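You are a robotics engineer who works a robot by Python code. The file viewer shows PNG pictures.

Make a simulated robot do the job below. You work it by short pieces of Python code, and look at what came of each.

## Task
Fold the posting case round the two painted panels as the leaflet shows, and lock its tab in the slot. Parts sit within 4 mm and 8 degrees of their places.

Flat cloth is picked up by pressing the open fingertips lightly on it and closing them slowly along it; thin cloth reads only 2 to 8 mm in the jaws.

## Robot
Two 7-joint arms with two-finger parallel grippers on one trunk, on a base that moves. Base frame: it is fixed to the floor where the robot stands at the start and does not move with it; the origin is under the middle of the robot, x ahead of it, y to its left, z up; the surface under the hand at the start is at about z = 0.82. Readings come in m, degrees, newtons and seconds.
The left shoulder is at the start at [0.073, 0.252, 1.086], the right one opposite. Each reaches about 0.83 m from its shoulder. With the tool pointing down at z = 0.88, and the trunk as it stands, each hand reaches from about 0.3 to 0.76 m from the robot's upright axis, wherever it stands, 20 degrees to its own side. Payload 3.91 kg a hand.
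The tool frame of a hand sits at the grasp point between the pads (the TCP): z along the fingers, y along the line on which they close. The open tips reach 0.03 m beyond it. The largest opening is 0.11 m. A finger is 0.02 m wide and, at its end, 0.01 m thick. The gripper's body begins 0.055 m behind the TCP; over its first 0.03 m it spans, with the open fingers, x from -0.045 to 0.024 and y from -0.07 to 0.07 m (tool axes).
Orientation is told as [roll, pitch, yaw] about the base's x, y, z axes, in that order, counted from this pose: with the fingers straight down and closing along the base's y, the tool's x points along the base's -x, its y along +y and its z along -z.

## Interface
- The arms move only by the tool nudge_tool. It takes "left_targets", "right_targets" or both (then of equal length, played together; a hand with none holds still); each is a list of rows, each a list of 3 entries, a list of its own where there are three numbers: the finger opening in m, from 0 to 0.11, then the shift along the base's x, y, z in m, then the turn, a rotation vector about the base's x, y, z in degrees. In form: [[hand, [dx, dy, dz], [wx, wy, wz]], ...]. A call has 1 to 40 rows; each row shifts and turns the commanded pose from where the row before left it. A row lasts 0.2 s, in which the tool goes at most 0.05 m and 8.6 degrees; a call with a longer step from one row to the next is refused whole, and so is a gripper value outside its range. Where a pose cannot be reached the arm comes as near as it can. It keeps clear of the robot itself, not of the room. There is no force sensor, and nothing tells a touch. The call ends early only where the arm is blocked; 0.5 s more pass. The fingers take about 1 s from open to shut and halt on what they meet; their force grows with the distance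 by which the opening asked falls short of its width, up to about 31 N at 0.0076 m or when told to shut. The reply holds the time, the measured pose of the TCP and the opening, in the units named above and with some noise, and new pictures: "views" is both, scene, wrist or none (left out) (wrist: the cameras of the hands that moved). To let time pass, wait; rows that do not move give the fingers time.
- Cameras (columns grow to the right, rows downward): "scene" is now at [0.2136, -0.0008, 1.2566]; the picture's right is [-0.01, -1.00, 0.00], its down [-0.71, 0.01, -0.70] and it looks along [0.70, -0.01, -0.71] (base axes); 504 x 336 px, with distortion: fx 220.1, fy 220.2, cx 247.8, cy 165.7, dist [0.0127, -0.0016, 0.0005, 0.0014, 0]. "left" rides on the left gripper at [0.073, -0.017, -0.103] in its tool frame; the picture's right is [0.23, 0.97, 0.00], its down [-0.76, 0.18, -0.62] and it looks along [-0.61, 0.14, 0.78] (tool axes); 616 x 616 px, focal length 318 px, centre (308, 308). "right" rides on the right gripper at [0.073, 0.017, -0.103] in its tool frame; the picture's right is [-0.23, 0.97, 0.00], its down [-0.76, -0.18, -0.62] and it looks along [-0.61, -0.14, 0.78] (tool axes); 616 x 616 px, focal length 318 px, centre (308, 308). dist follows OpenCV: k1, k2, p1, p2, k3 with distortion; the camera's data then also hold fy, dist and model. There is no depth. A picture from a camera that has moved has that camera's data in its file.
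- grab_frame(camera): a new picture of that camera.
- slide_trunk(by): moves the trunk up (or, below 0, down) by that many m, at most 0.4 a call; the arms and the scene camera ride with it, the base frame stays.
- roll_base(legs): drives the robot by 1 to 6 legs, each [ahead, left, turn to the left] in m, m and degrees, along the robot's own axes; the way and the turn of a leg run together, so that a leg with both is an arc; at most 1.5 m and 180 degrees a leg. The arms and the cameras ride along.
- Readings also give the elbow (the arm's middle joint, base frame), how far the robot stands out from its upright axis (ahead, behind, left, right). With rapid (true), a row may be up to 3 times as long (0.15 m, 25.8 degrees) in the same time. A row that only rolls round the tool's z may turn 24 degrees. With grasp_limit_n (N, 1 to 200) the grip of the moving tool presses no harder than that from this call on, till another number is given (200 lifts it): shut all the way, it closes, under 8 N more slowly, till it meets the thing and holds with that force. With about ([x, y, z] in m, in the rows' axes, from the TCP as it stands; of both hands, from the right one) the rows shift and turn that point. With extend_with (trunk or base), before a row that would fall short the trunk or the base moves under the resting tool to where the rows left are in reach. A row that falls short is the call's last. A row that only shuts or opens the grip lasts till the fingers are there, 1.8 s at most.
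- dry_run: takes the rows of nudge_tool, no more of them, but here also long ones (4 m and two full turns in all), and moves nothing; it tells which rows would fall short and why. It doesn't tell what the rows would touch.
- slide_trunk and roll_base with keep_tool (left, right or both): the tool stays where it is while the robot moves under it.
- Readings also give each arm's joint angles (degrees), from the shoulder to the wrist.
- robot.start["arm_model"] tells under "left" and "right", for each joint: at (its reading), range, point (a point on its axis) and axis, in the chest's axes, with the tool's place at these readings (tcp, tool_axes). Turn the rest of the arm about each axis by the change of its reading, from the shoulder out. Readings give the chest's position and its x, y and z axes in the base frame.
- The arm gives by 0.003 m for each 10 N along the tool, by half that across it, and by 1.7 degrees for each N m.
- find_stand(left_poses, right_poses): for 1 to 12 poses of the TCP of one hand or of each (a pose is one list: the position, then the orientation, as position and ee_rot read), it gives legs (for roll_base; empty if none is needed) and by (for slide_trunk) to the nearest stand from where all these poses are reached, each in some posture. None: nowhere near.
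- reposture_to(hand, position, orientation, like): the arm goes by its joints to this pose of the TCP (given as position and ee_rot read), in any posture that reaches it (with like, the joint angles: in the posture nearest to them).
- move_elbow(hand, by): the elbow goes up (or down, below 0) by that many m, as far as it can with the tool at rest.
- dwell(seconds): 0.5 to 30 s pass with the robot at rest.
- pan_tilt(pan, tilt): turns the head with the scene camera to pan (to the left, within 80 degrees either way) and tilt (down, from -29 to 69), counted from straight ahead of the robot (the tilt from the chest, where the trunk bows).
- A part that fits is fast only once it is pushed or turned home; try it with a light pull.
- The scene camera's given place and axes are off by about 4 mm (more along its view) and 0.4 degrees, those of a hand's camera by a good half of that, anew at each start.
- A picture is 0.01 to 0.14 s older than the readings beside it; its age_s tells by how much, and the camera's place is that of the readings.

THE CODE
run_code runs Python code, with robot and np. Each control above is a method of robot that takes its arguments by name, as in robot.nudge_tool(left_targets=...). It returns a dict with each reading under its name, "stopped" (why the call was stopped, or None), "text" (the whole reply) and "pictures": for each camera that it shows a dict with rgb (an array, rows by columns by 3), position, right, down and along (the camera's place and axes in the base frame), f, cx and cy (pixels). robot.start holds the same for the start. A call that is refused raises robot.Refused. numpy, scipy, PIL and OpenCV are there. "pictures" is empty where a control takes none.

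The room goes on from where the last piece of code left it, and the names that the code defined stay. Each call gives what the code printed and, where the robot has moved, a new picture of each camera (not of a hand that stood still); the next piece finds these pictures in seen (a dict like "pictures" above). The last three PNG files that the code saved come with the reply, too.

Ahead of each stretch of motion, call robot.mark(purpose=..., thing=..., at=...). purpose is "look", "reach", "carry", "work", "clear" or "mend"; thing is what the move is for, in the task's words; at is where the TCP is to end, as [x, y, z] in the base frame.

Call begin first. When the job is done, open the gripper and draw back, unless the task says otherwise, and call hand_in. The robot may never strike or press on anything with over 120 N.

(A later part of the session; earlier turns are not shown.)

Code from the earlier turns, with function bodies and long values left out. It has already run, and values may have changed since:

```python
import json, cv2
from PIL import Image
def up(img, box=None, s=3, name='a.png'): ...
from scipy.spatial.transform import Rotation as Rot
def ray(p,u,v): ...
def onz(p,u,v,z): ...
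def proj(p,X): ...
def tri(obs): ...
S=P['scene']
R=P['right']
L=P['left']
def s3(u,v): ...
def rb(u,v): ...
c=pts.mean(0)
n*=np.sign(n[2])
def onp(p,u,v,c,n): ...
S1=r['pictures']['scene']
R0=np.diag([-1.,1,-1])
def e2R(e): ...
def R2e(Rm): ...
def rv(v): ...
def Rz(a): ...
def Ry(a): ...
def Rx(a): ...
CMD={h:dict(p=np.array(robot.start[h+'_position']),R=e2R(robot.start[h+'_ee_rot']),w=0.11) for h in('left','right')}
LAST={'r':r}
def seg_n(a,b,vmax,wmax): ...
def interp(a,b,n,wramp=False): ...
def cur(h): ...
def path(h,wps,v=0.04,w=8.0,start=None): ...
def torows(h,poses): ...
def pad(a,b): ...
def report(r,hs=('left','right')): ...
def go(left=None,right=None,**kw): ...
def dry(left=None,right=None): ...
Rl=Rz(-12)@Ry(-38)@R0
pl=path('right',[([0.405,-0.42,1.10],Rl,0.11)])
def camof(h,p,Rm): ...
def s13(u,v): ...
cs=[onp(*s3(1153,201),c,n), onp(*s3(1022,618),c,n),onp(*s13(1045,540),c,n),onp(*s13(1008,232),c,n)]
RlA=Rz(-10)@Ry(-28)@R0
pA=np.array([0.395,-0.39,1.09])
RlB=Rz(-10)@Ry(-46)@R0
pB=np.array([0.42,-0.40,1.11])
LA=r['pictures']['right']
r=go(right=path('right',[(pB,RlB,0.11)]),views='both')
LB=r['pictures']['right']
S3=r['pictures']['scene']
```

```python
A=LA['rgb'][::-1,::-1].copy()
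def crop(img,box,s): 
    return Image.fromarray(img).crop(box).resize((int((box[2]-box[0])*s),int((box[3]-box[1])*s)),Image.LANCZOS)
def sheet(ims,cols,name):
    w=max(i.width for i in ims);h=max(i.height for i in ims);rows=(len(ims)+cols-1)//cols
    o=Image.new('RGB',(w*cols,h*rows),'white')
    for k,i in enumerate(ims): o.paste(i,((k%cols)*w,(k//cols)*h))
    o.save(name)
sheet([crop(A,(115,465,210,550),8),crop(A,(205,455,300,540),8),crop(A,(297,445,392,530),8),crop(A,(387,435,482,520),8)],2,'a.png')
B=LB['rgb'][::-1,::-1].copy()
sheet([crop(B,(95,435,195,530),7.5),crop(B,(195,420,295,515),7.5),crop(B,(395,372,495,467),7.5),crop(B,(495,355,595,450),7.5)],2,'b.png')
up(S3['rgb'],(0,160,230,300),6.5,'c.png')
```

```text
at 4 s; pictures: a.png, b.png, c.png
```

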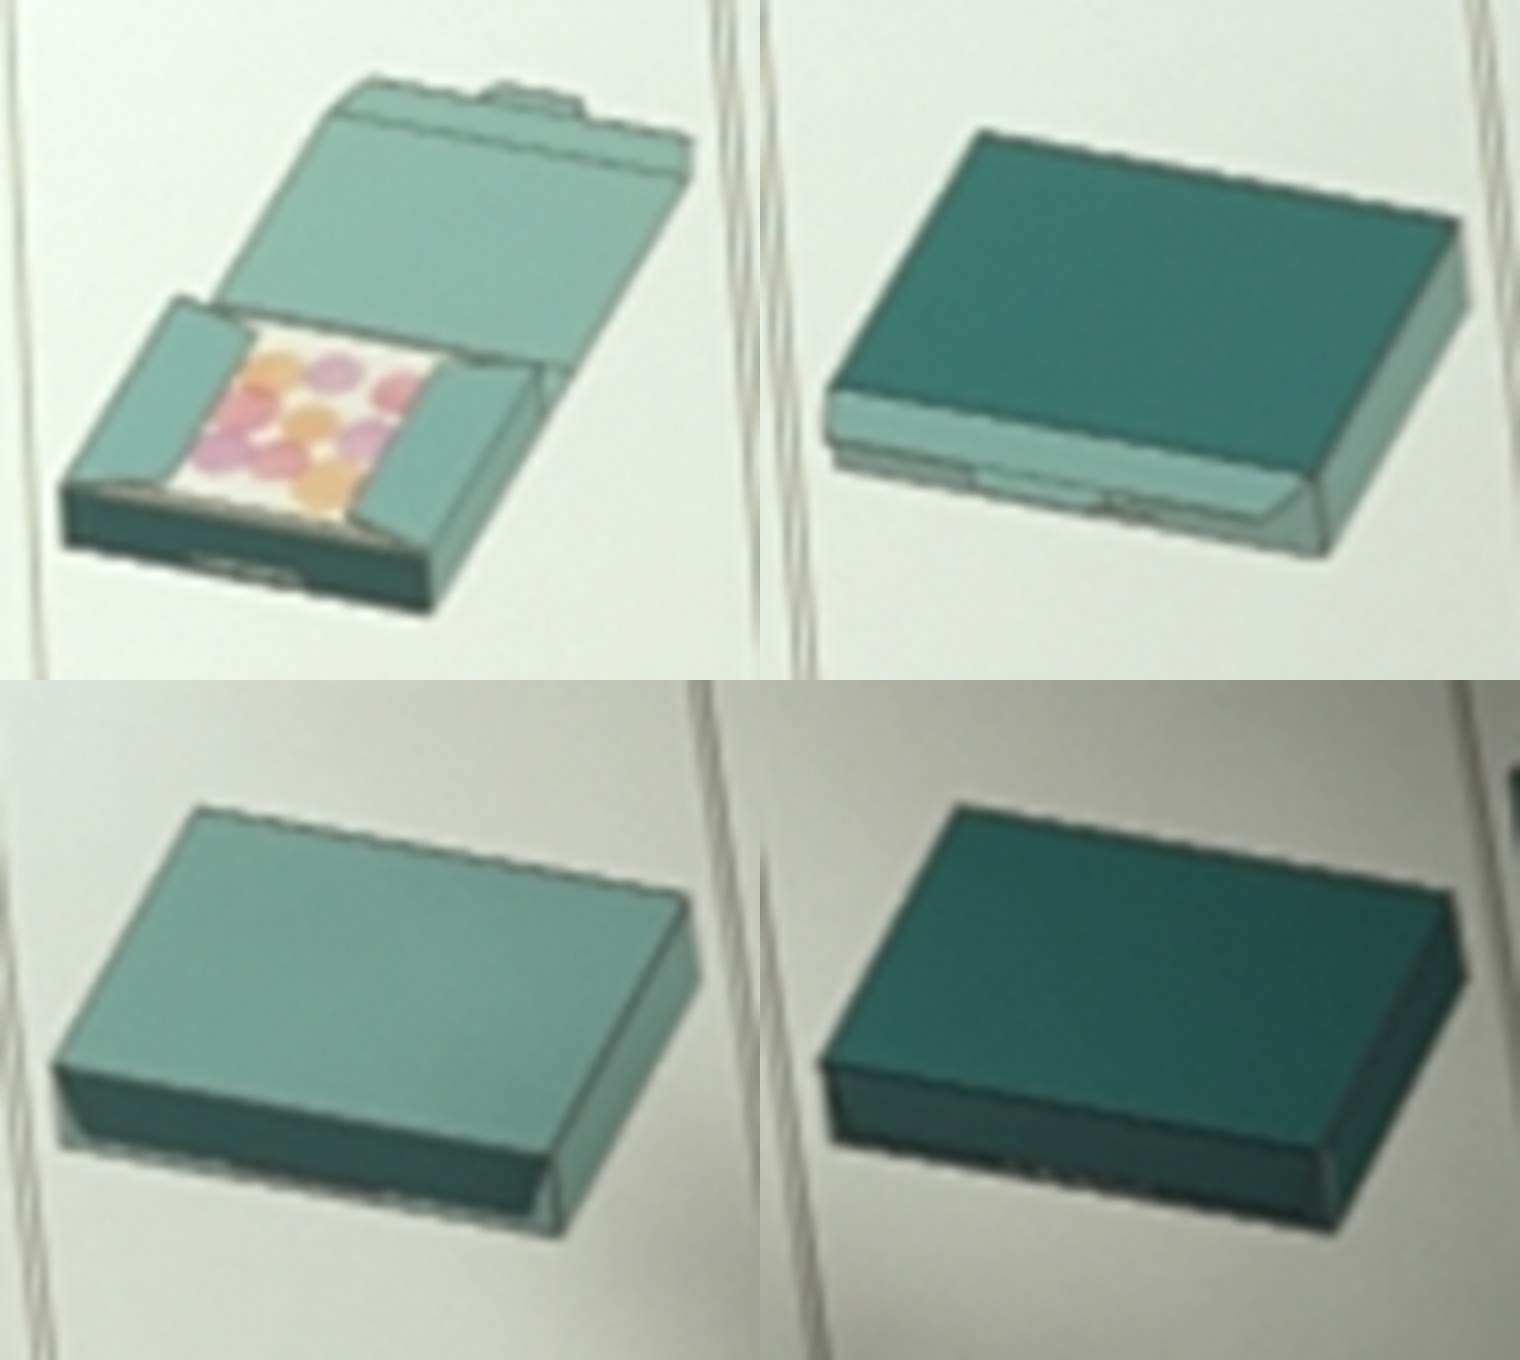

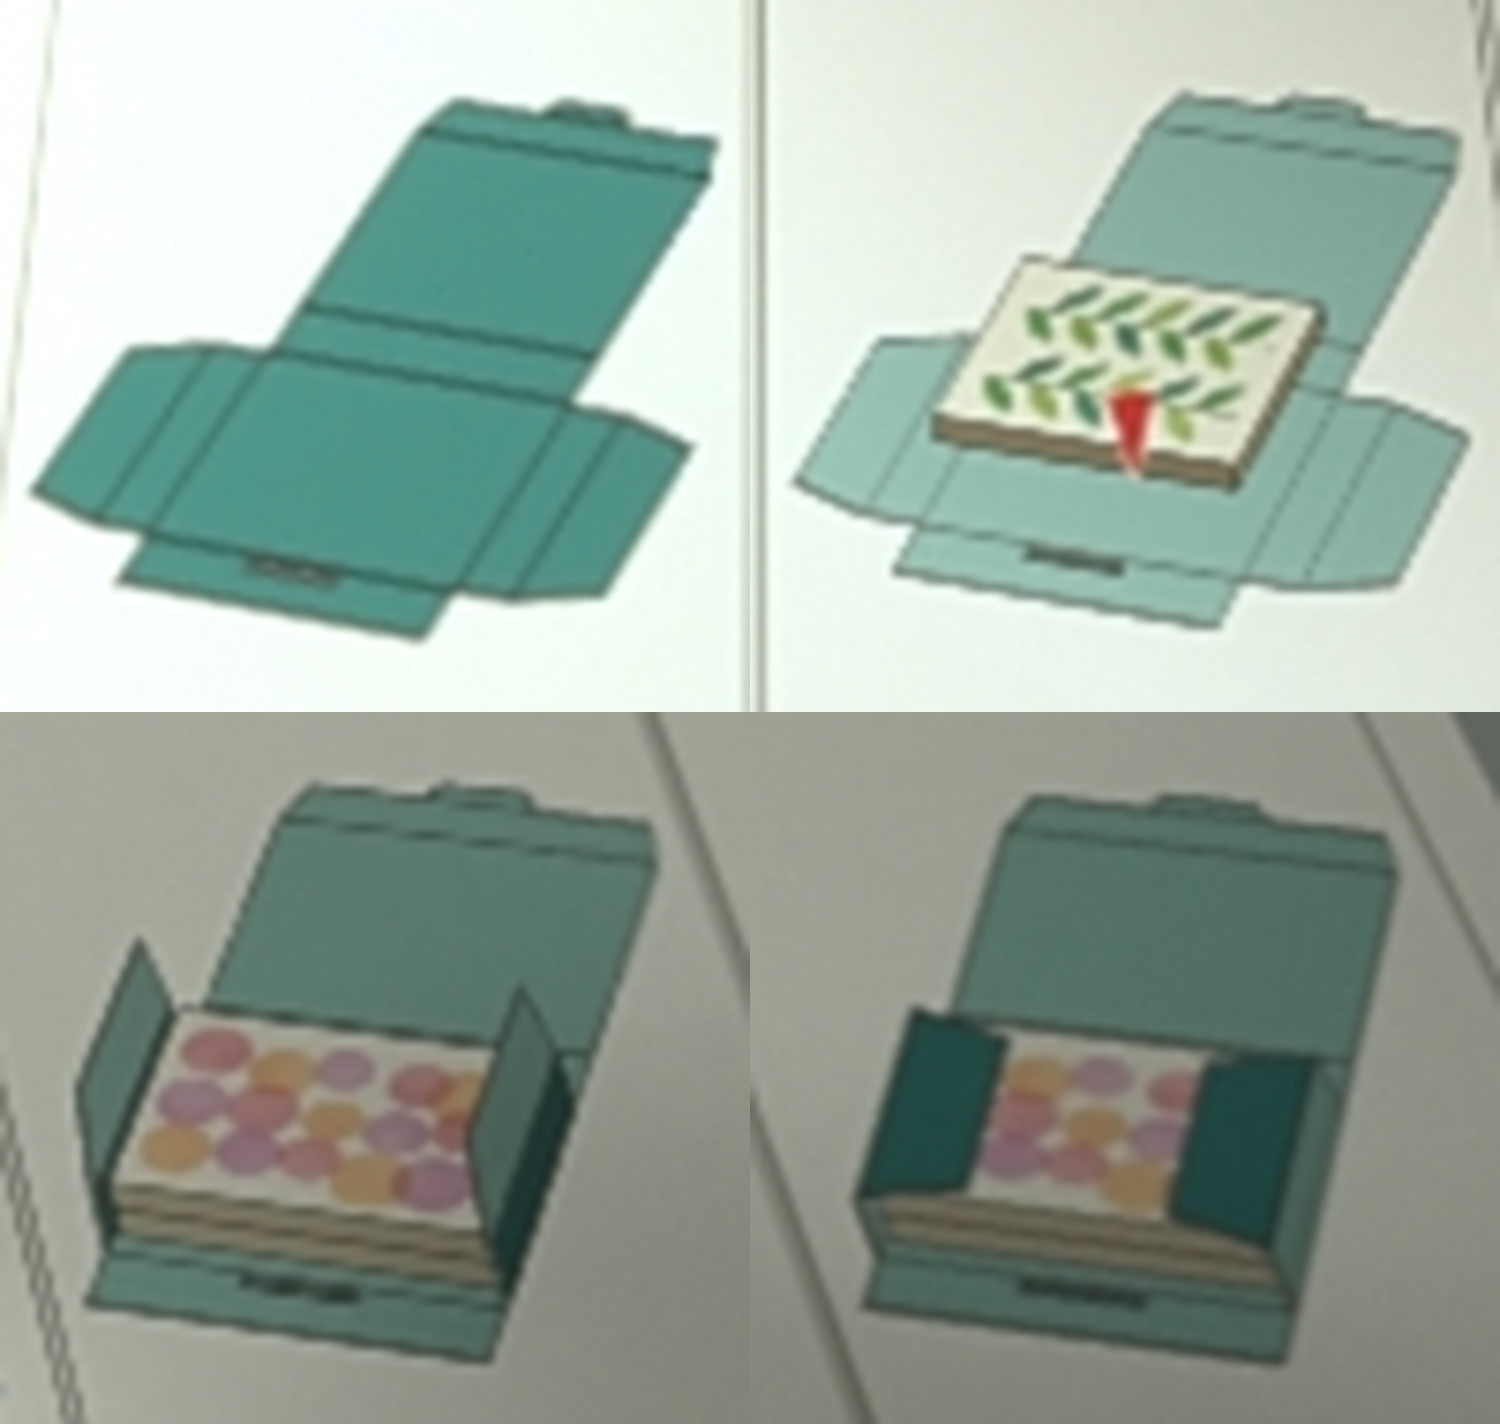

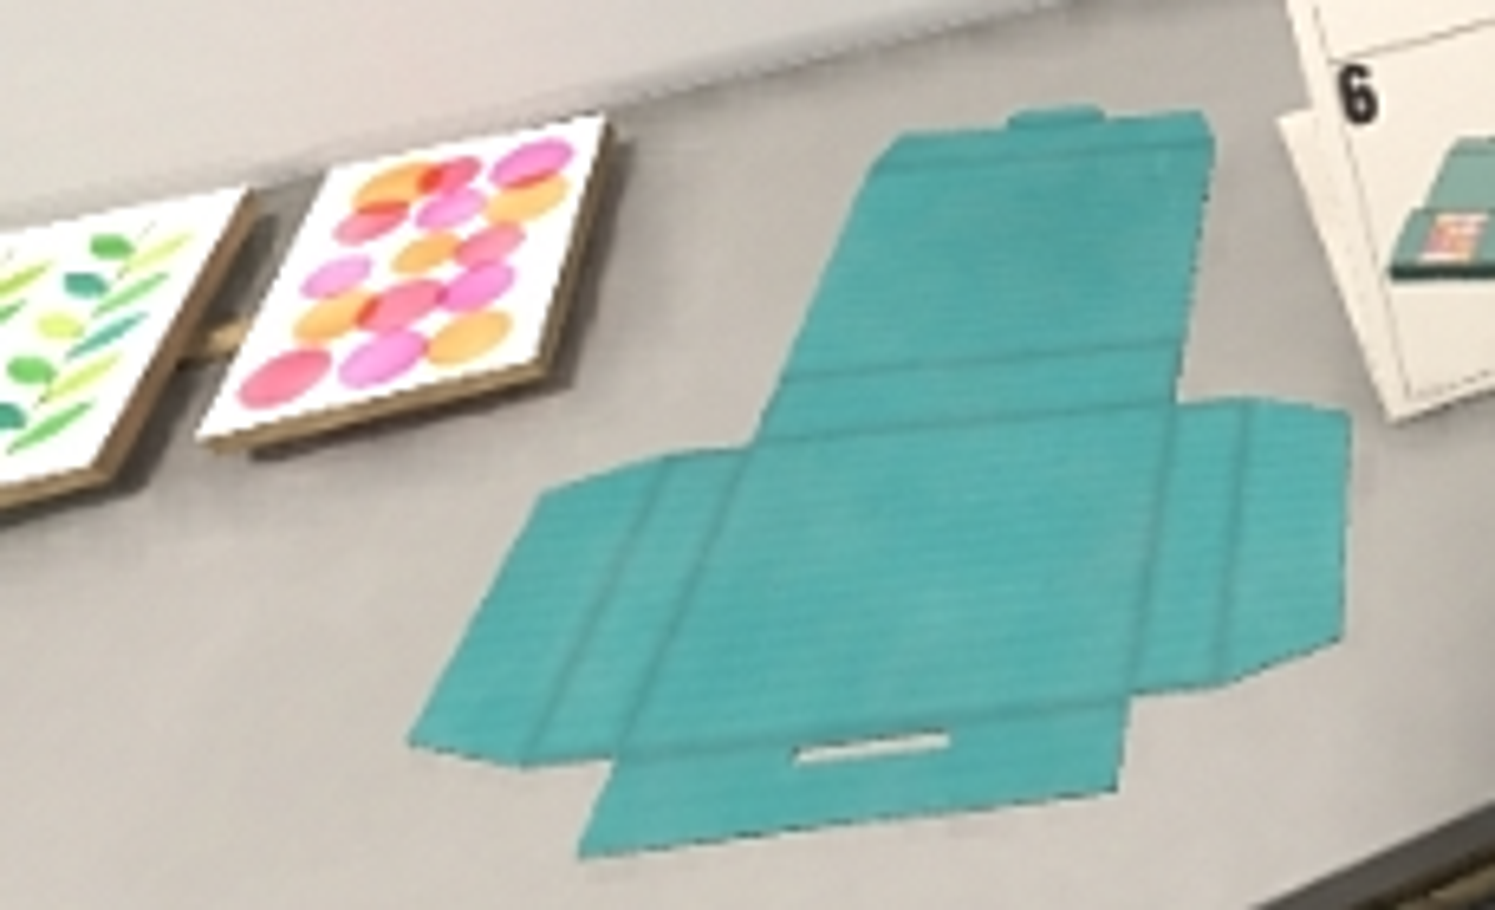

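```python
def avg(cam,n=6):
    fs=[robot.grab_frame(camera=cam)['pictures'][cam] for _ in range(n)]
    p=dict(fs[-1]); p['rgb']=np.clip(np.mean([f['rgb'].astype(float) for f in fs],0)+.5,0,255).astype(np.uint8); return p
def rect(p,o,yaw,z,ext,res=0.0004,grid=0.01):
    # picture: up = +u (yaw direction), left = +v ; ext=(u0,u1,v0,v1)
    u0,u1,v0,v1=ext
    us=np.arange(u1,u0,-res);vs=np.arange(v1,v0,-res)
    U,V=np.meshgrid(us,vs,indexing='ij')
    cy,sy=np.cos(np.radians(yaw)),np.sin(np.radians(yaw))
    X=np.stack([o[0]+U*cy-V*sy,o[1]+U*sy+V*cy,np.full_like(U,z)],-1)
    uv=proj(p,X.reshape(-1,3)).reshape(U.shape+(2,)).astype(np.float32)
    im=cv2.remap(p['rgb'],uv[...,0],uv[...,1],cv2.INTER_CUBIC)
    if grid:
        for k in range(int(np.ceil(u0/grid)),int(np.floor(u1/grid))+1):
            y=int(round((u1-k*grid)/res))
            cv2.line(im,(0,y),(8,y),(255,0,0),1)
            if k%2==0: cv2.putText(im,str(int(round(k*grid*1000))),(10,y+4),0,0.4,(255,0,0),1)
            for j in range(int(np.ceil(v0/grid)),int(np.floor(v1/grid))+1):
                x=int(round((v1-j*grid)/res)); cv2.circle(im,(x,y),1,(255,0,0) if (k%5 or j%5) else (0,0,0),-1)
        for j in range(int(np.ceil(v0/grid)),int(np.floor(v1/grid))+1):
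            x=int(round((v1-j*grid)/res))
            if j%2==0: cv2.putText(im,str(int(round(j*grid*1000))),(x-10,12),0,0.4,(255,0,0),1)
    return im
S3=avg('scene')
Image.fromarray(rect(S3,(0.555,-0.067),-35,0.832,(-0.11,0.25,-0.17,0.17),0.0003)).save('a.png')
Image.fromarray(rect(R,(0.555,-0.067),-35,0.832,(-0.11,0.25,-0.17,0.17),0.0003)).save('b.png')
Image.fromarray(rect(S,(0.555,-0.067),-18,0.832,(-0.22,0.42,-0.4,0.4),0.0006,0.02)).save('c.png')
```

```text
at 4 s; pictures: a.png, b.png, c.png
```

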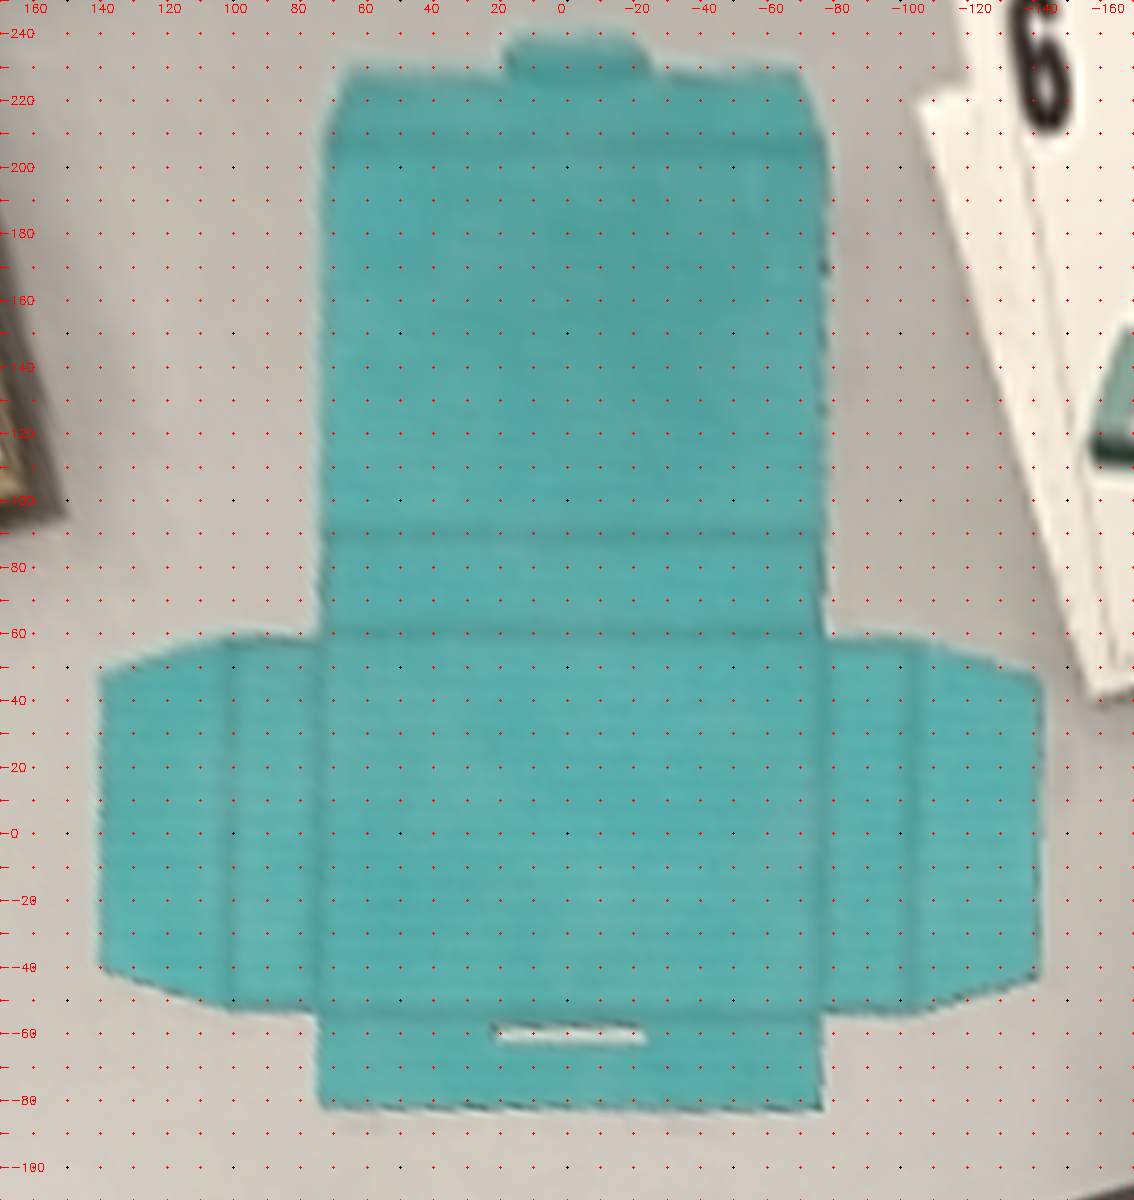

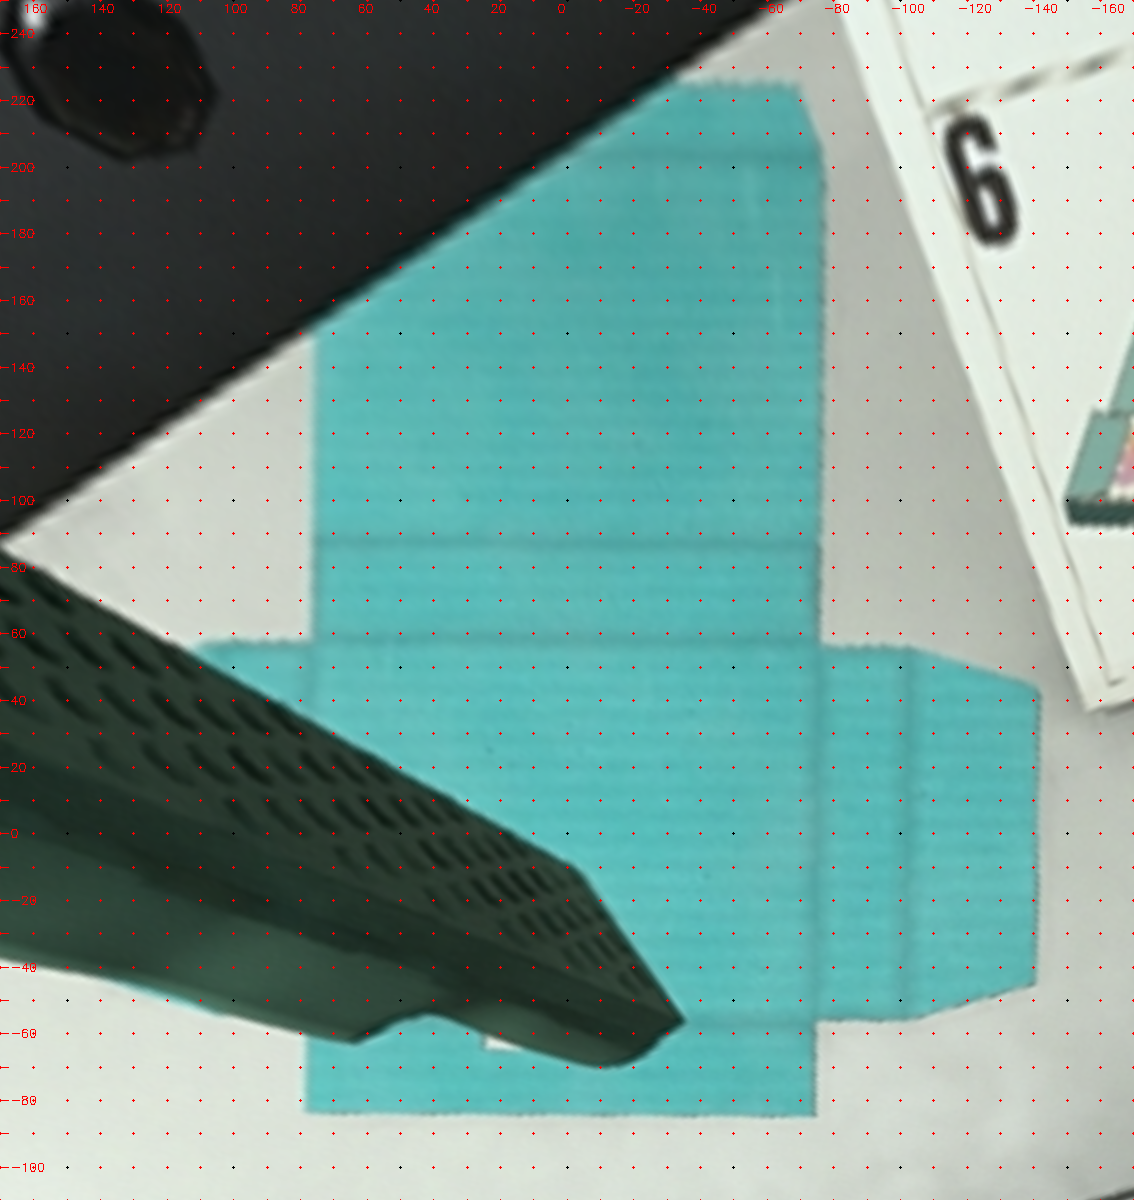

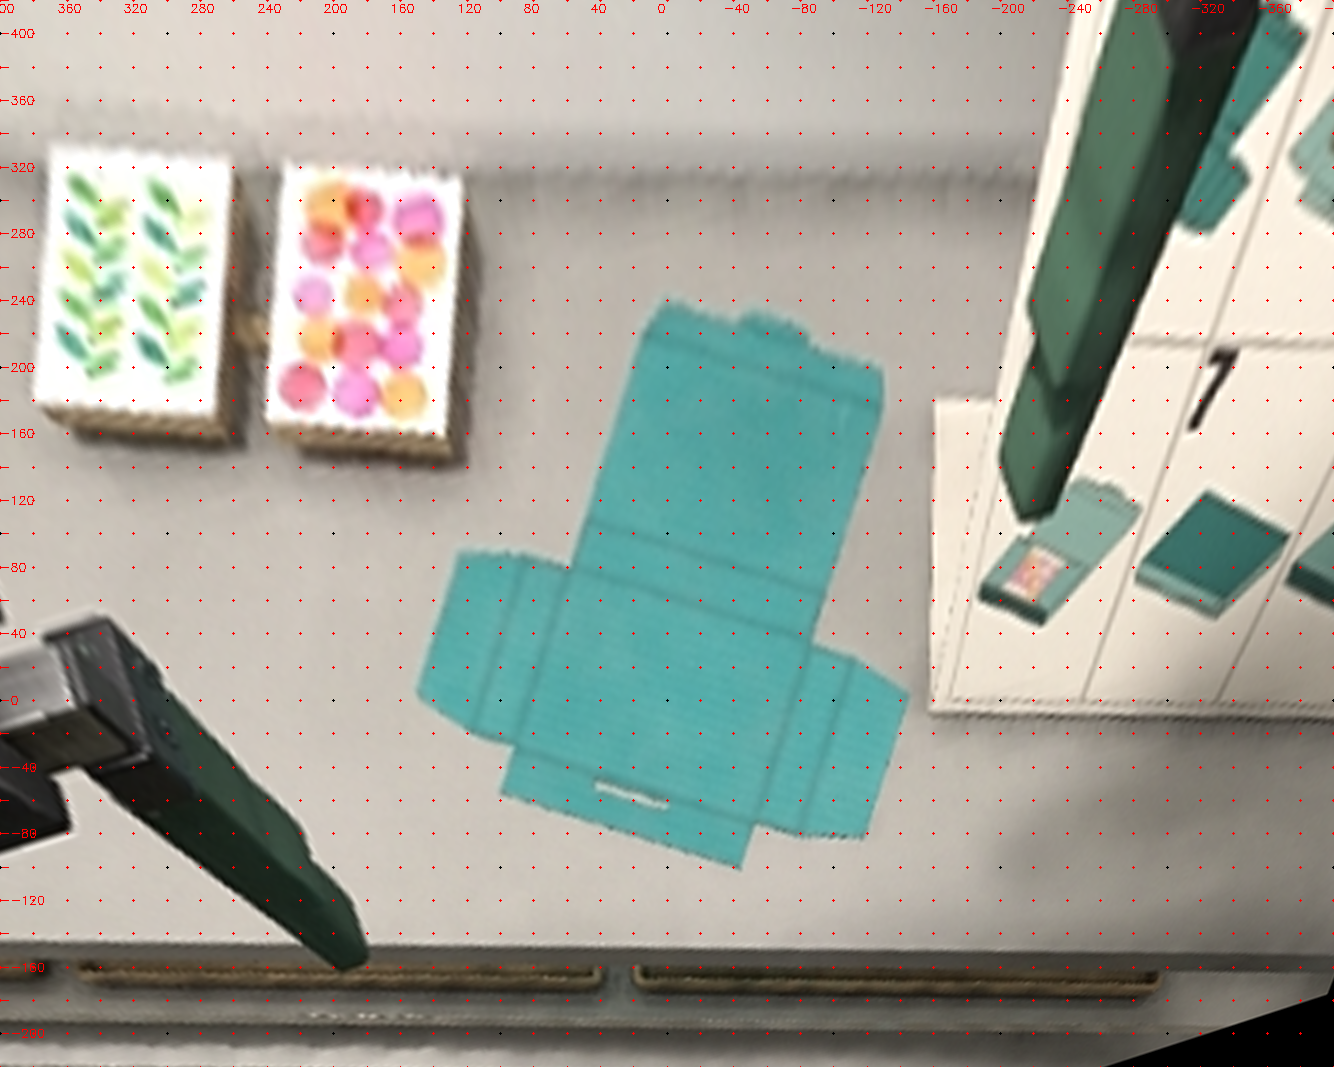

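```python
from scipy.optimize import least_squares
AM=robot.start['arm_model']
def fk(h,q,full=False):
    m=AM[h];Rm=np.eye(3);t=np.zeros(3);pts=[]
    for i in range(7):
        a=np.array(m['axis'][i]);a=a/np.linalg.norm(a);p=np.array(m['point'][i])
        pts.append(Rm@p+t)
        Ri=Rot.from_rotvec(a*np.radians(q[i]-m['at'][i])).as_matrix()
        t=Rm@(p-Ri@p)+t;Rm=Rm@Ri
    P_=Rm@np.array(m['tcp'])+t;Rt=Rm@np.array(m['tool_axes']).T
    return (P_,Rt,np.array(pts)) if full else (P_,Rt)
def chest(r): return np.array(r['chest position']),np.array(r['chest axes']).T
r=LAST['r'];cp,cR=chest(r)
for h in('left','right'):
    P_,Rt=fk(h,r[h+'_joint angles']);print(cp+cR@P_,r[h+'_position'],R2e(cR@Rt),r[h+'_ee_rot'])
def ik(h,p,Rm,q0,cp,cR,wq=0.0004):
    lo,hi=np.array(AM[h]['range']).T
    pc=cR.T@(np.array(p)-cp);Rc=cR.T@Rm;q0=np.clip(np.array(q0,float),lo+1.1,hi-1.1)
    def f(q):
        P_,Rt=fk(h,q)
        return np.r_[(P_-pc)*100,Rot.from_matrix(Rt@Rc.T).as_rotvec()*20,(q-q0)*wq]
    s=least_squares(f,q0,bounds=(lo+1,hi-1))
    return s.x,np.linalg.norm(s.fun[:3])*10,np.degrees(np.linalg.norm(s.fun[3:6])/20)
# table edge and wall line from the scene pictures
E=[onz(*s3(u,v),0.831) for u,v in [(200,560),(1500,940)]]
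print(E)
TY=-18.5
def T2B(u,v,z): return Rz(TY)@np.array([u,v,z])
def B2T(p): return Rz(-TY)@np.array(p)
Image.fromarray(rect(S,(0,0),TY,0.831,(0.33,0.9,-0.3,0.55),0.0006,0.02)).save('a.png')
leaf=T2B(0.762,0.405,0.875)
try:
    print(robot.find_stand(left_poses=[list(leaf)+[0,0,-21],list(T2B(0.432,0.17,0.865))+[0,0,-108.5]],right_poses=[list(T2B(0.548,0.11,0.862))+[0,0,-35],list(T2B(0.432,0.17,0.862))+[0,0,-18.5]])['text'])
except Exception as e: print(e)
```

```text
[0.3392 0.1363 1.0855] [0.3378, 0.1365, 1.0849] [-0.0034 -0.0463 -0.1292] [0.0, 0.0, 0.0]
[ 0.4199 -0.3993  1.1119] [0.419, -0.3987, 1.112] [  0.0698 -46.1053 -10.1133] [-0.1, -46.2, -10.0]
[array([0.5644, 0.4438, 0.831 ]), array([ 0.2937, -0.4078,  0.831 ])]
legs: [[0.15, 0.075, 0.0], [0.0, 0.0, -15.0]]
by: -0.1
at 4 s; pictures: scene, a.png
```

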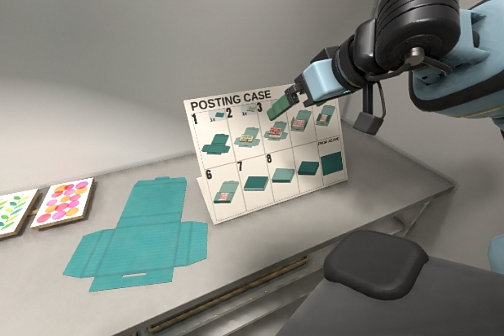

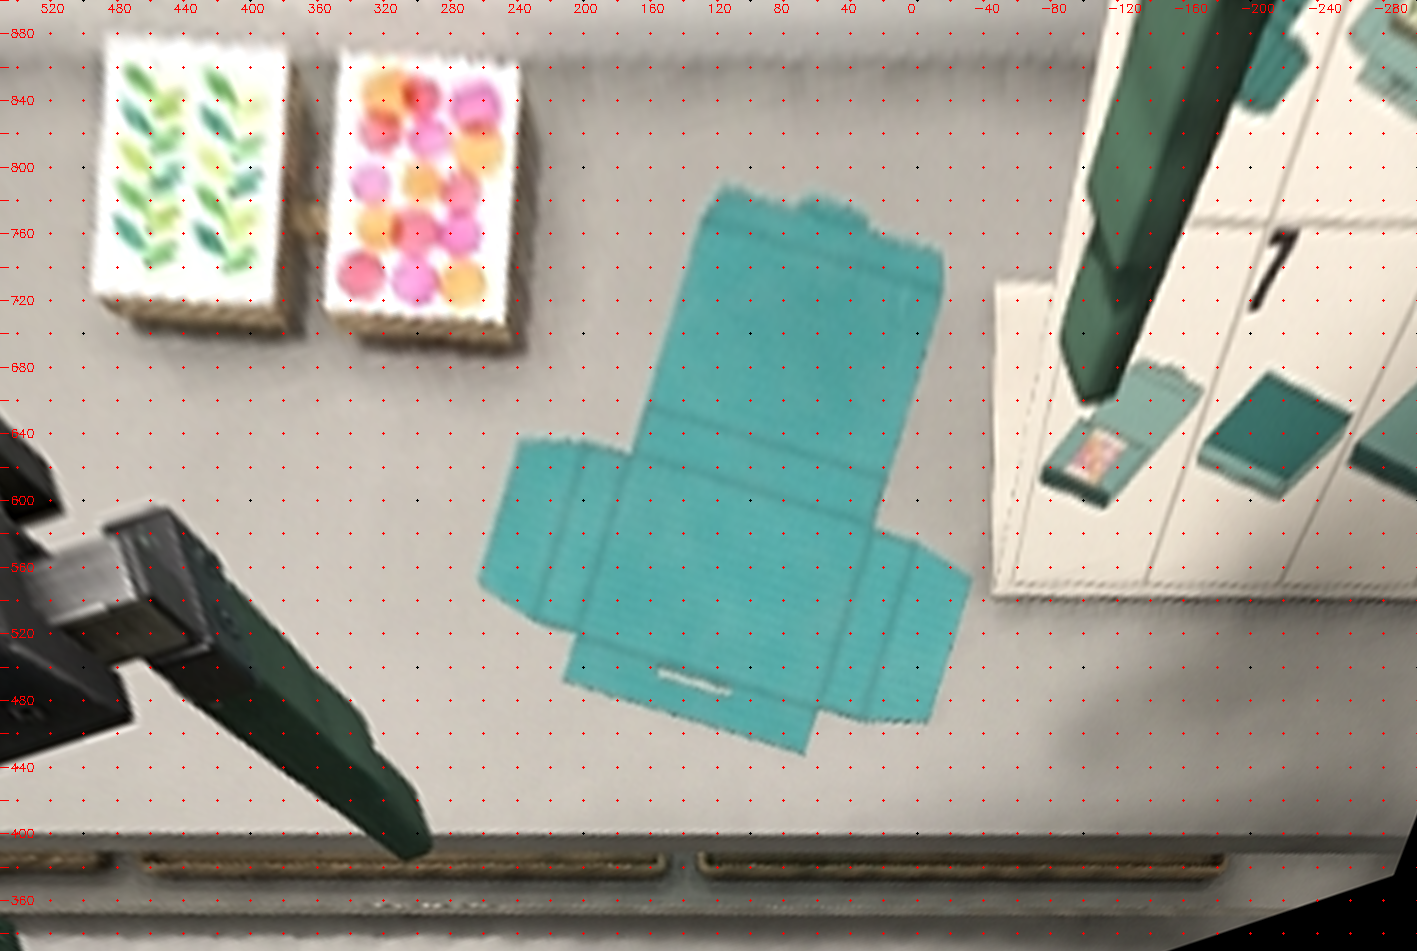

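```python
def chest_at(u0,v0,dz=0,head=TY):
    Rh=Rz(head); return T2B(u0,v0,0)+Rh@np.array([0.056,0.002,1.097+dz]), Rh@np.array(robot.start['chest axes']).T
def TR(yaw=0,tilt=0,az=0):
    # table-frame orientation: first yaw about vertical, then lean so that fingers point toward azimuth az by tilt
    ax=Rz(az)@np.array([0,-1.,0])
    return Rz(TY)@rv(ax*tilt)@Rz(yaw)@R0
qL=robot.start['left_joint angles'];qR=robot.start['right_joint angles']
def chain(h,poses,q,cp,cR,verbose=True):
    a=None
    for name,p,Rm in poses:
        if a is not None:
            for b in interp((a[0],a[1],0),(p,Rm,0),5)[:-1]: q,_,_=ik(h,b[0],b[1],q,cp,cR)
        q,e,ea=ik(h,p,Rm,q,cp,cR); a=(p,Rm)
        el=B2T(cp+cR@fk(h,q,True)[2][3])
        if verbose: print(' ',h,name,np.round(q).astype(int),'err %.1f %.1f'%(e,ea),'elbow',el.round(2))
    return q
for u0,v0,vc in [(0.03,0.2,0.17),(0.06,0.2,0.17)]:
    cp,cR=chest_at(u0,v0);print(u0,v0)
    chain('left',[('st',T2B(u0+.34,v0+.136,1.085),TR()),('leaf',T2B(.762,.405,.874),TR(-3,12,0)),('place',T2B(.428,vc,.863),TR(-90,12,-90)),
       ('scoop',T2B(.37,vc+.165,.84),TR(-30,50,-60)),('wall',T2B(.428,vc+.10,.87),TR(-30,30,-75)),('flap',T2B(.428,vc+.055,.89),TR(-30,25,-75))],qL,cp,cR)
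    chain('right',[('st',T2B(u0+.385,v0-.197,1.1),TR()),('press',T2B(.548,.11,.862),TR(-16.5)),('drag',T2B(.428,vc,.862),TR(0)),
       ('scoop',T2B(.37,vc-.165,.84),TR(30,50,60)),('wall',T2B(.428,vc-.10,.87),TR(30,30,75)),('tab',T2B(.655,vc,.863),TR(90)),('tabup',T2B(.56,vc,.98),TR(90,45,0))],qR,cp,cR)
```

```text
0.03 0.2
  left st [ 139   37  -71  125  120 -105   95] err 0.0 0.0 elbow [0.37 0.63 1.18]
  left leaf [118  15 -88  40  82 -78  23] err 0.0 0.0 elbow [0.43 0.51 1.07]
  left place [115  16 -91 112  83 -78   6] err 0.0 0.0 elbow [0.43 0.52 1.05]
  left scoop [  24  -13   10  143   43 -114  -19] err 19.0 4.3 elbow [0.1  0.39 0.76]
  left wall [  57   13  -28  131   51 -114   32] err 0.0 0.0 elbow [0.27 0.52 0.8 ]
  left flap [  69   12  -40  127   53 -114   44] err 0.0 0.0 elbow [0.33 0.5  0.84]
  right st [133  45 -65 119 -64 114 -98] err 0.0 0.0 elbow [ 0.35 -0.27  1.15]
  right press [112  26 -84  96 -98  93 -94] err 0.0 0.0 elbow [ 0.41 -0.17  1.04]
  right drag [111  20 -86 115 -98  94 -86] err 0.0 0.0 elbow [ 0.42 -0.14  1.03]
  right scoop [ 141   80 -146  143 -129   16 -135] err 11.3 2.8 elbow [ 0.18 -0.37  1.09]
  right wall [ 155   43 -141  134  -94   25 -126] err 0.0 0.0 elbow [ 0.33 -0.26  1.21]
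  right tab [ 145    4 -134   91  -90   44 -171] err 40.2 26.5 elbow [ 0.42 -0.05  1.2 ]
  right tabup [ 169    2 -134  116 -109   50 -151] err 0.0 0.0 elbow [ 0.34 -0.04  1.32]
0.06 0.2
  left st [ 139   37  -71  125  120 -105   95] err 0.0 0.0 elbow [0.4  0.63 1.18]
  left leaf [117  22 -88  57  80 -79  32] err 0.0 0.0 elbow [0.45 0.55 1.07]
  left place [115  16 -92 117  81 -78  12] err 0.0 0.0 elbow [0.46 0.52 1.05]
  left scoop [  21  -12   12  143   48 -114  -21] err 33.6 7.9 elbow [0.11 0.39 0.76]
  left wall [  55   15  -30  137   51 -114   36] err 0.0 0.0 elbow [0.29 0.53 0.8 ]
  left flap [  69   13  -44  132   55 -114   50] err 0.0 0.0 elbow [0.35 0.51 0.84]
  right st [133  45 -65 119 -64 114 -98] err 0.0 0.0 elbow [ 0.38 -0.27  1.15]
  right press [111  28 -84 103 -98  93 -89] err 0.0 0.0 elbow [ 0.44 -0.18  1.04]
  right drag [111  20 -87 121 -98  95 -80] err 0.0 0.0 elbow [ 0.45 -0.14  1.03]
  right scoop [  76   87  -81  143 -107   19 -163] err 24.1 6.2 elbow [ 0.17 -0.38  1.06]
  right wall [ 106   59  -86  140 -105   60 -129] err 0.0 0.0 elbow [ 0.32 -0.32  1.04]
  right tab [ 144    7 -130   94  -90   49 -171] err 36.0 23.5 elbow [ 0.45 -0.07  1.2 ]
  right tabup [ 169    4 -130  121 -111   55 -147] err 0.0 0.0 elbow [ 0.37 -0.05  1.32]
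at 4 s; pictures: none, as the robot has not moved
```

```python
for nm,uv,z in [('corner top',(585,455),0.831),('edge',(330,270),0.831),('foot',(472,262),0),('wall floor',(612,398),0),('back corner',(612,440),0.831)]:
    print(nm,B2T(onz(L,*uv,z)))
print(B2T(onz(S3,456,185,0.831)))
for u0,v0,vc in [(0.025,0.17,0.17)]:
    cp,cR=chest_at(u0,v0);print(u0,v0)
    chain('left',[('st',T2B(u0+.34,v0+.136,1.085),TR()),('preleaf',T2B(.75,.405,.93),TR(-3,10,0)),('leaf',T2B(.757,.405,.874),TR(-3,10,0)),('place',T2B(.428,vc,.863),TR(-90,10,-90)),
       ('scoop',T2B(.387,vc+.165,.84),TR(-90,45,-90)),('wall',T2B(.428,vc+.10,.87),TR(-90,30,-90)),('flap',T2B(.428,vc+.055,.89),TR(-90,25,-90)),
       ('fw',T2B(.345,vc+.095,.84),TR(-90,45,-90)),('fw2',T2B(.355,vc+.02,.87),TR(-90,20,-90)),('tab',T2B(.655,vc,.863),TR(-90)),('tabup',T2B(.56,vc,.98),TR(-90,45,0)),('behind',T2B(.58,vc+.03,.93),TR(-90,45,-90)),('lid',T2B(.42,vc+.02,.89),TR(-90,30,-90))],qL,cp,cR)
    chain('right',[('st',T2B(u0+.385,v0-.197,1.1),TR()),('press',T2B(.548,.11,.862),TR(-16.5)),('drag',T2B(.428,vc,.862),TR(0)),
       ('scoop',T2B(.387,vc-.165,.84),TR(-90,45,90)),('wall',T2B(.428,vc-.10,.87),TR(-90,30,90)),('flap',T2B(.428,vc-.055,.89),TR(-90,25,90)),('fw',T2B(.345,vc-.095,.84),TR(-90,45,90)),('fw2',T2B(.355,vc-.02,.87),TR(-90,20,90)),('tab',T2B(.655,vc,.863),TR(-90)),('tabup',T2B(.56,vc,.98),TR(-90,45,0))],qR,cp,cR)
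```

```text
corner top [0.4893 1.1106 0.831 ]
edge [0.3857 0.3378 0.831 ]
foot [0.4338 1.162  0.    ]
wall floor [0.6383 2.6714 0.    ]
back corner [0.4217 1.0957 0.831 ]
[ 0.3982 -0.7325  0.831 ]
0.025 0.17
  left st [ 139   37  -71  125  120 -105   95] err 0.0 0.0 elbow [0.36 0.6  1.18]
  left preleaf [122  18 -86  41  84 -85  20] err 0.0 0.0 elbow [0.42 0.5  1.1 ]
  left leaf [118  16 -87  36  83 -79  18] err 0.0 0.0 elbow [0.43 0.49 1.07]
  left place [115  20 -90 114  83 -80   4] err 0.0 0.0 elbow [0.42 0.51 1.05]
  left scoop [ 95  70 -85 133  98 -43 -40] err 0.0 0.0 elbow [0.23 0.73 1.03]
  left wall [108  50 -86 127  87 -61 -15] err 0.0 0.0 elbow [0.33 0.66 1.04]
  left flap [113  39 -86 125  86 -68  -5] err 0.0 0.0 elbow [0.37 0.61 1.05]
  left fw [ 95  60 -89 141  75 -42 -13] err 0.0 0.0 elbow [0.27 0.7  1.01]
  left fw2 [111  29 -89 133  77 -74  14] err 0.0 0.0 elbow [0.4  0.56 1.04]
  left tab [118  -3 -91  46  88 -87 -42] err 0.0 0.0 elbow [0.43 0.38 1.07]
  left tabup [130  14 -95 110  53 -90   8] err 0.0 0.0 elbow [0.42 0.48 1.14]
  left behind [105  31 -71  91 102 -63 -37] err 0.0 0.0 elbow [0.39 0.57 1.02]
  left lid [107  35 -81 124  82 -67  -2] err 0.0 0.0 elbow [0.38 0.59 1.02]
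  right st [133  45 -65 119 -64 114 -98] err 0.0 0.0 elbow [ 0.34 -0.3   1.15]
  right press [113  21 -85  92 -98  92 -93] err 0.0 0.0 elbow [ 0.42 -0.17  1.04]
  right drag [112  15 -87 110 -98  94 -85] err 0.0 0.0 elbow [ 0.42 -0.14  1.04]
  right scoop [ 84  70 -73 132 -83  47 -41] err 0.0 0.0 elbow [ 0.22 -0.38  1.01]
  right wall [ 99  49 -75 127 -95  68 -16] err 0.0 0.0 elbow [ 0.32 -0.31  1.  ]
  right flap [104  38 -76 125 -96  75  -6] err 0.0 0.0 elbow [ 0.37 -0.26  1.01]
  right fw [  85   60  -77  141 -104   47  -16] err 0.0 0.0 elbow [ 0.26 -0.35  0.98]
  right fw2 [ 103   29  -81  134 -106   81   12] err 0.0 0.0 elbow [ 0.39 -0.22  1.  ]
  right tab [115  -2 -84  47 -98  90 -42] err 0.0 0.0 elbow [ 0.43 -0.04  1.06]
  right tabup [ 124   15  -89  111 -131   95    3] err 0.0 0.0 elbow [ 0.43 -0.14  1.11]
at 4 s; pictures: none, as the robot has not moved
```

```python
def sync(r,hs=('left','right')):
    for h in hs: CMD[h]['p']=np.array(r[h+'_position']);CMD[h]['R']=e2R(r[h+'_ee_rot'])
x0,y0,h0=LAST['r']['robot x, y, heading'];print(x0,y0,h0)
d=T2B(0.025,0.17,0)-np.array([x0,y0,0]);th=TY-h0
al=Rz(-(h0+th/2))@d/np.sinc(np.radians(th/2)/np.pi);print(al,th)
robot.mark(purpose="reach",thing="posting case",at=list(T2B(0.445,-0.23,1.11)))
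r=robot.roll_base(legs=[[float(al[0]),float(al[1]),float(th)]]);print(r['text'])
r=robot.pan_tilt(pan=0,tilt=52);LAST['r']=r;sync(r)
S4=avg('scene');L4=avg('left',3)
up(S4['rgb'],None,3,'a.png')
```

```text
-0.0007 -0.0033 -0.2
[0.0521 0.1679 0.    ] -18.3
time_s: 6.2
left_position: [0.4416, 0.1768, 1.0863]
left_ee_rot: [0.1, 0.0, -18.3]
left_width: 0.1099
left_joint angles: [138.5, 37.3, -71.0, 125.9, 119.9, -104.5, 94.8]
left_elbow: [0.5299, 0.4583, 1.1842]
right_position: [0.3489, -0.3567, 1.1122]
right_ee_rot: [0.1, -46.1, -28.3]
right_width: 0.1097
right_joint angles: [136.9, 89.1, -69.9, 137.3, -101.9, 89.5, -124.2]
right_elbow: [-0.0082, -0.4315, 1.1106]
trunk travel left (down, up): [-0.353, 0.162]
robot x, y, heading: [0.079, 0.1557, -18.1]
stands out: [0.458, 0.306, 0.502, 0.653]
chest position: [0.1301, 0.1359, 1.0976]
chest axes: [[0.8174, -0.2707, -0.5085], [0.3147, 0.9492, 0.0006], [0.4825, -0.1605, 0.861]]
head pan, tilt: [-42.1, 38.0]
at 8 s; pictures: scene, right, left, a.png
```

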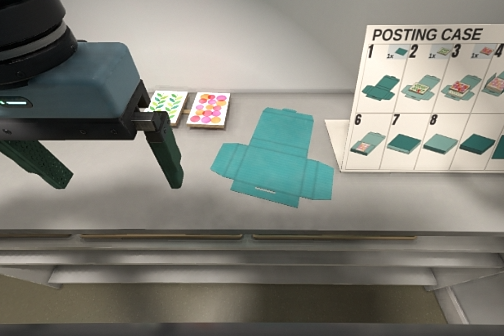

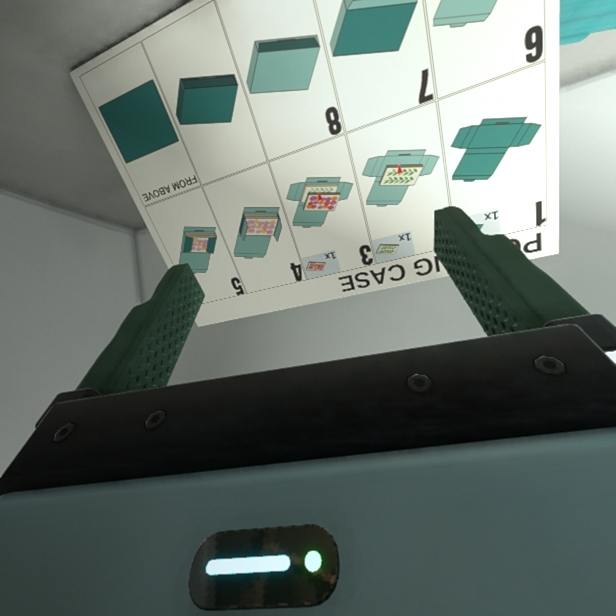

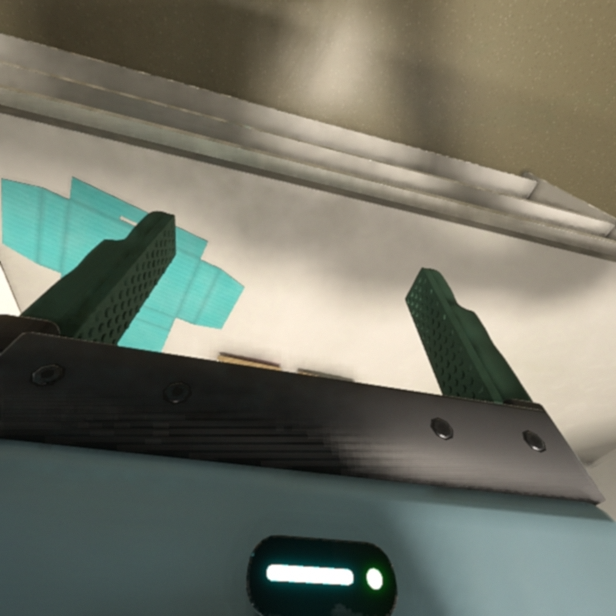

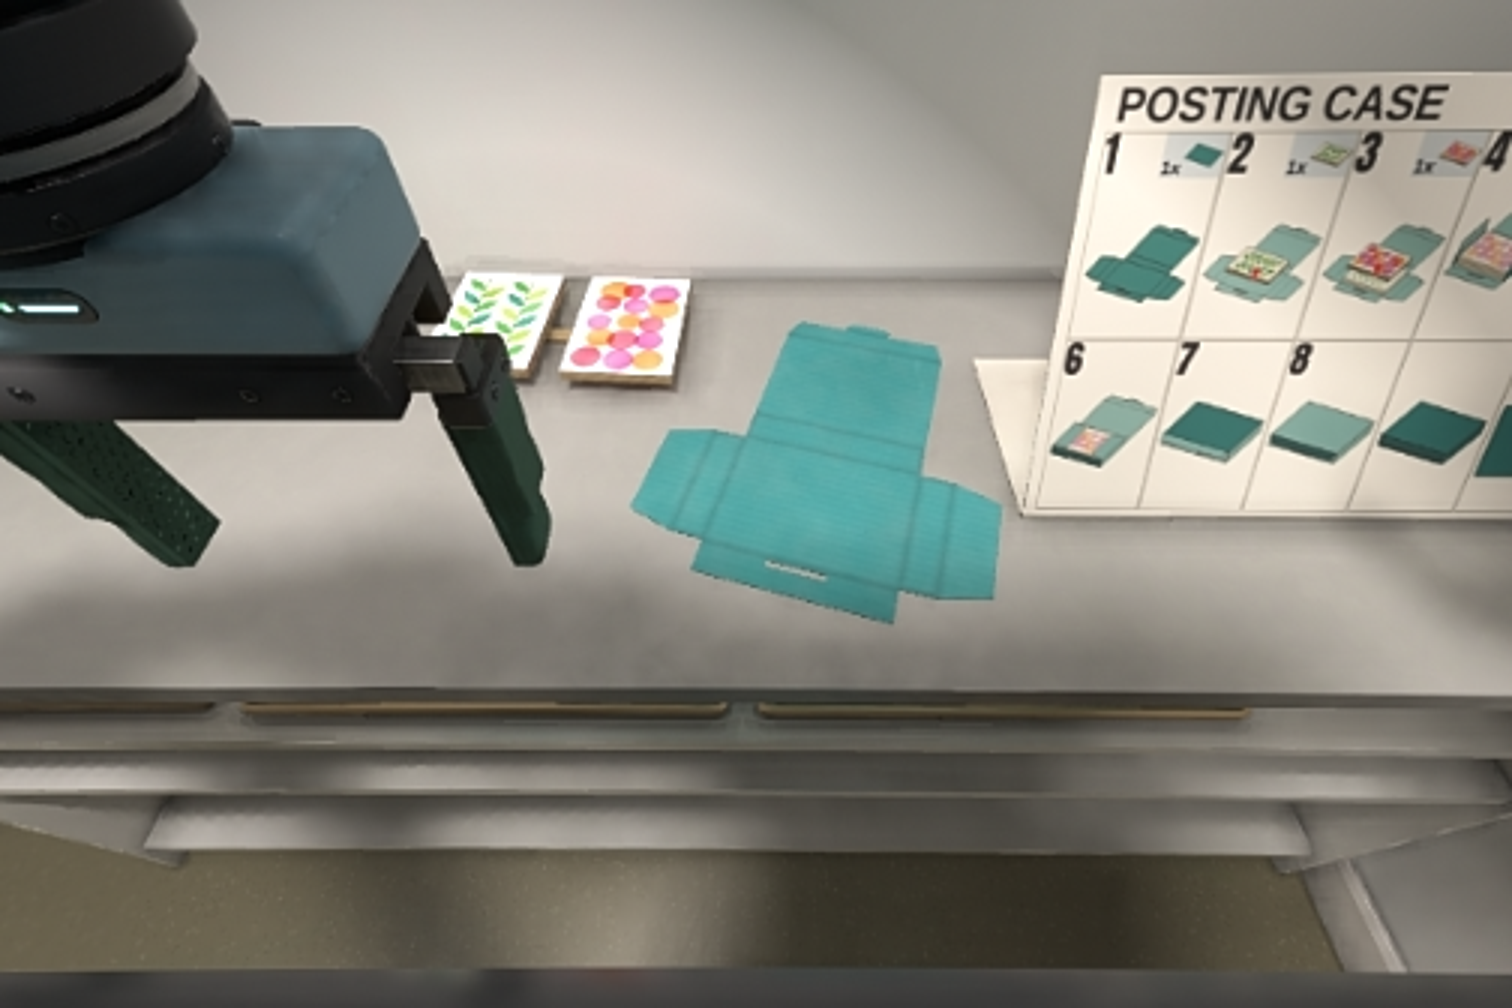

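```python
def both(lw,rw,v=0.04,w=8.0):
    # straight, equally long paths for both hands
    al,ar=cur('left'),cur('right')
    bl=(np.array(lw[0]),lw[1],lw[2]);br=(np.array(rw[0]),rw[1],rw[2])
    n=max(seg_n(al,bl,v,w),seg_n(ar,br,v,w))
    return interp(al,bl,n),interp(ar,br,n)
def repT(r,hs=('left','right')):
    for h in hs: print(h,'T',B2T(r[h+'_position']),'cmdT',B2T(CMD[h]['p']))
pl,pr=both((T2B(0.735,0.40,0.975),TR(-3,10,0),0.11),(T2B(0.548,0.112,0.975),TR(-16.5),0.07))
dry(pl,pr)
robot.mark(purpose="reach",thing="posting case",at=list(T2B(0.548,0.112,0.862)))
r=go(pl,pr);repT(r)
L5=avg('left');R5=avg('right');S5=avg('scene')
```

```text
every row is in reach
left p [0.8232 0.1444 0.9731] err mm [-0.7 -1.7 -1.9] rot [0.7, -10.1, -21.7] err [ 0.1 -0.2 -0.1] w 0.1099 q [125.1, 19.8, -84.3, 46.9, 83.4, -89.3, 23.6] elb [0.558, 0.3502, 1.1162]
right p [ 0.5571 -0.0693  0.9749] err mm [ 1.9 -1.6 -0.1] rot [-0.2, 0.1, -35.1] err [-0.1  0.2 -0.1] w 0.0699 q [123.7, 19.6, -81.3, 89.3, -87.0, 100.0, -93.2] elb [0.3444, -0.2873, 1.1103]
t 10.7 stopped None chest [0.1301, 0.1386, 1.0999]
left T [0.7348 0.3981 0.9731] cmdT [0.735 0.4   0.975]
right T [0.5503 0.1111 0.9749] cmdT [0.548 0.112 0.975]
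at 11 s; pictures: scene, right, left
```

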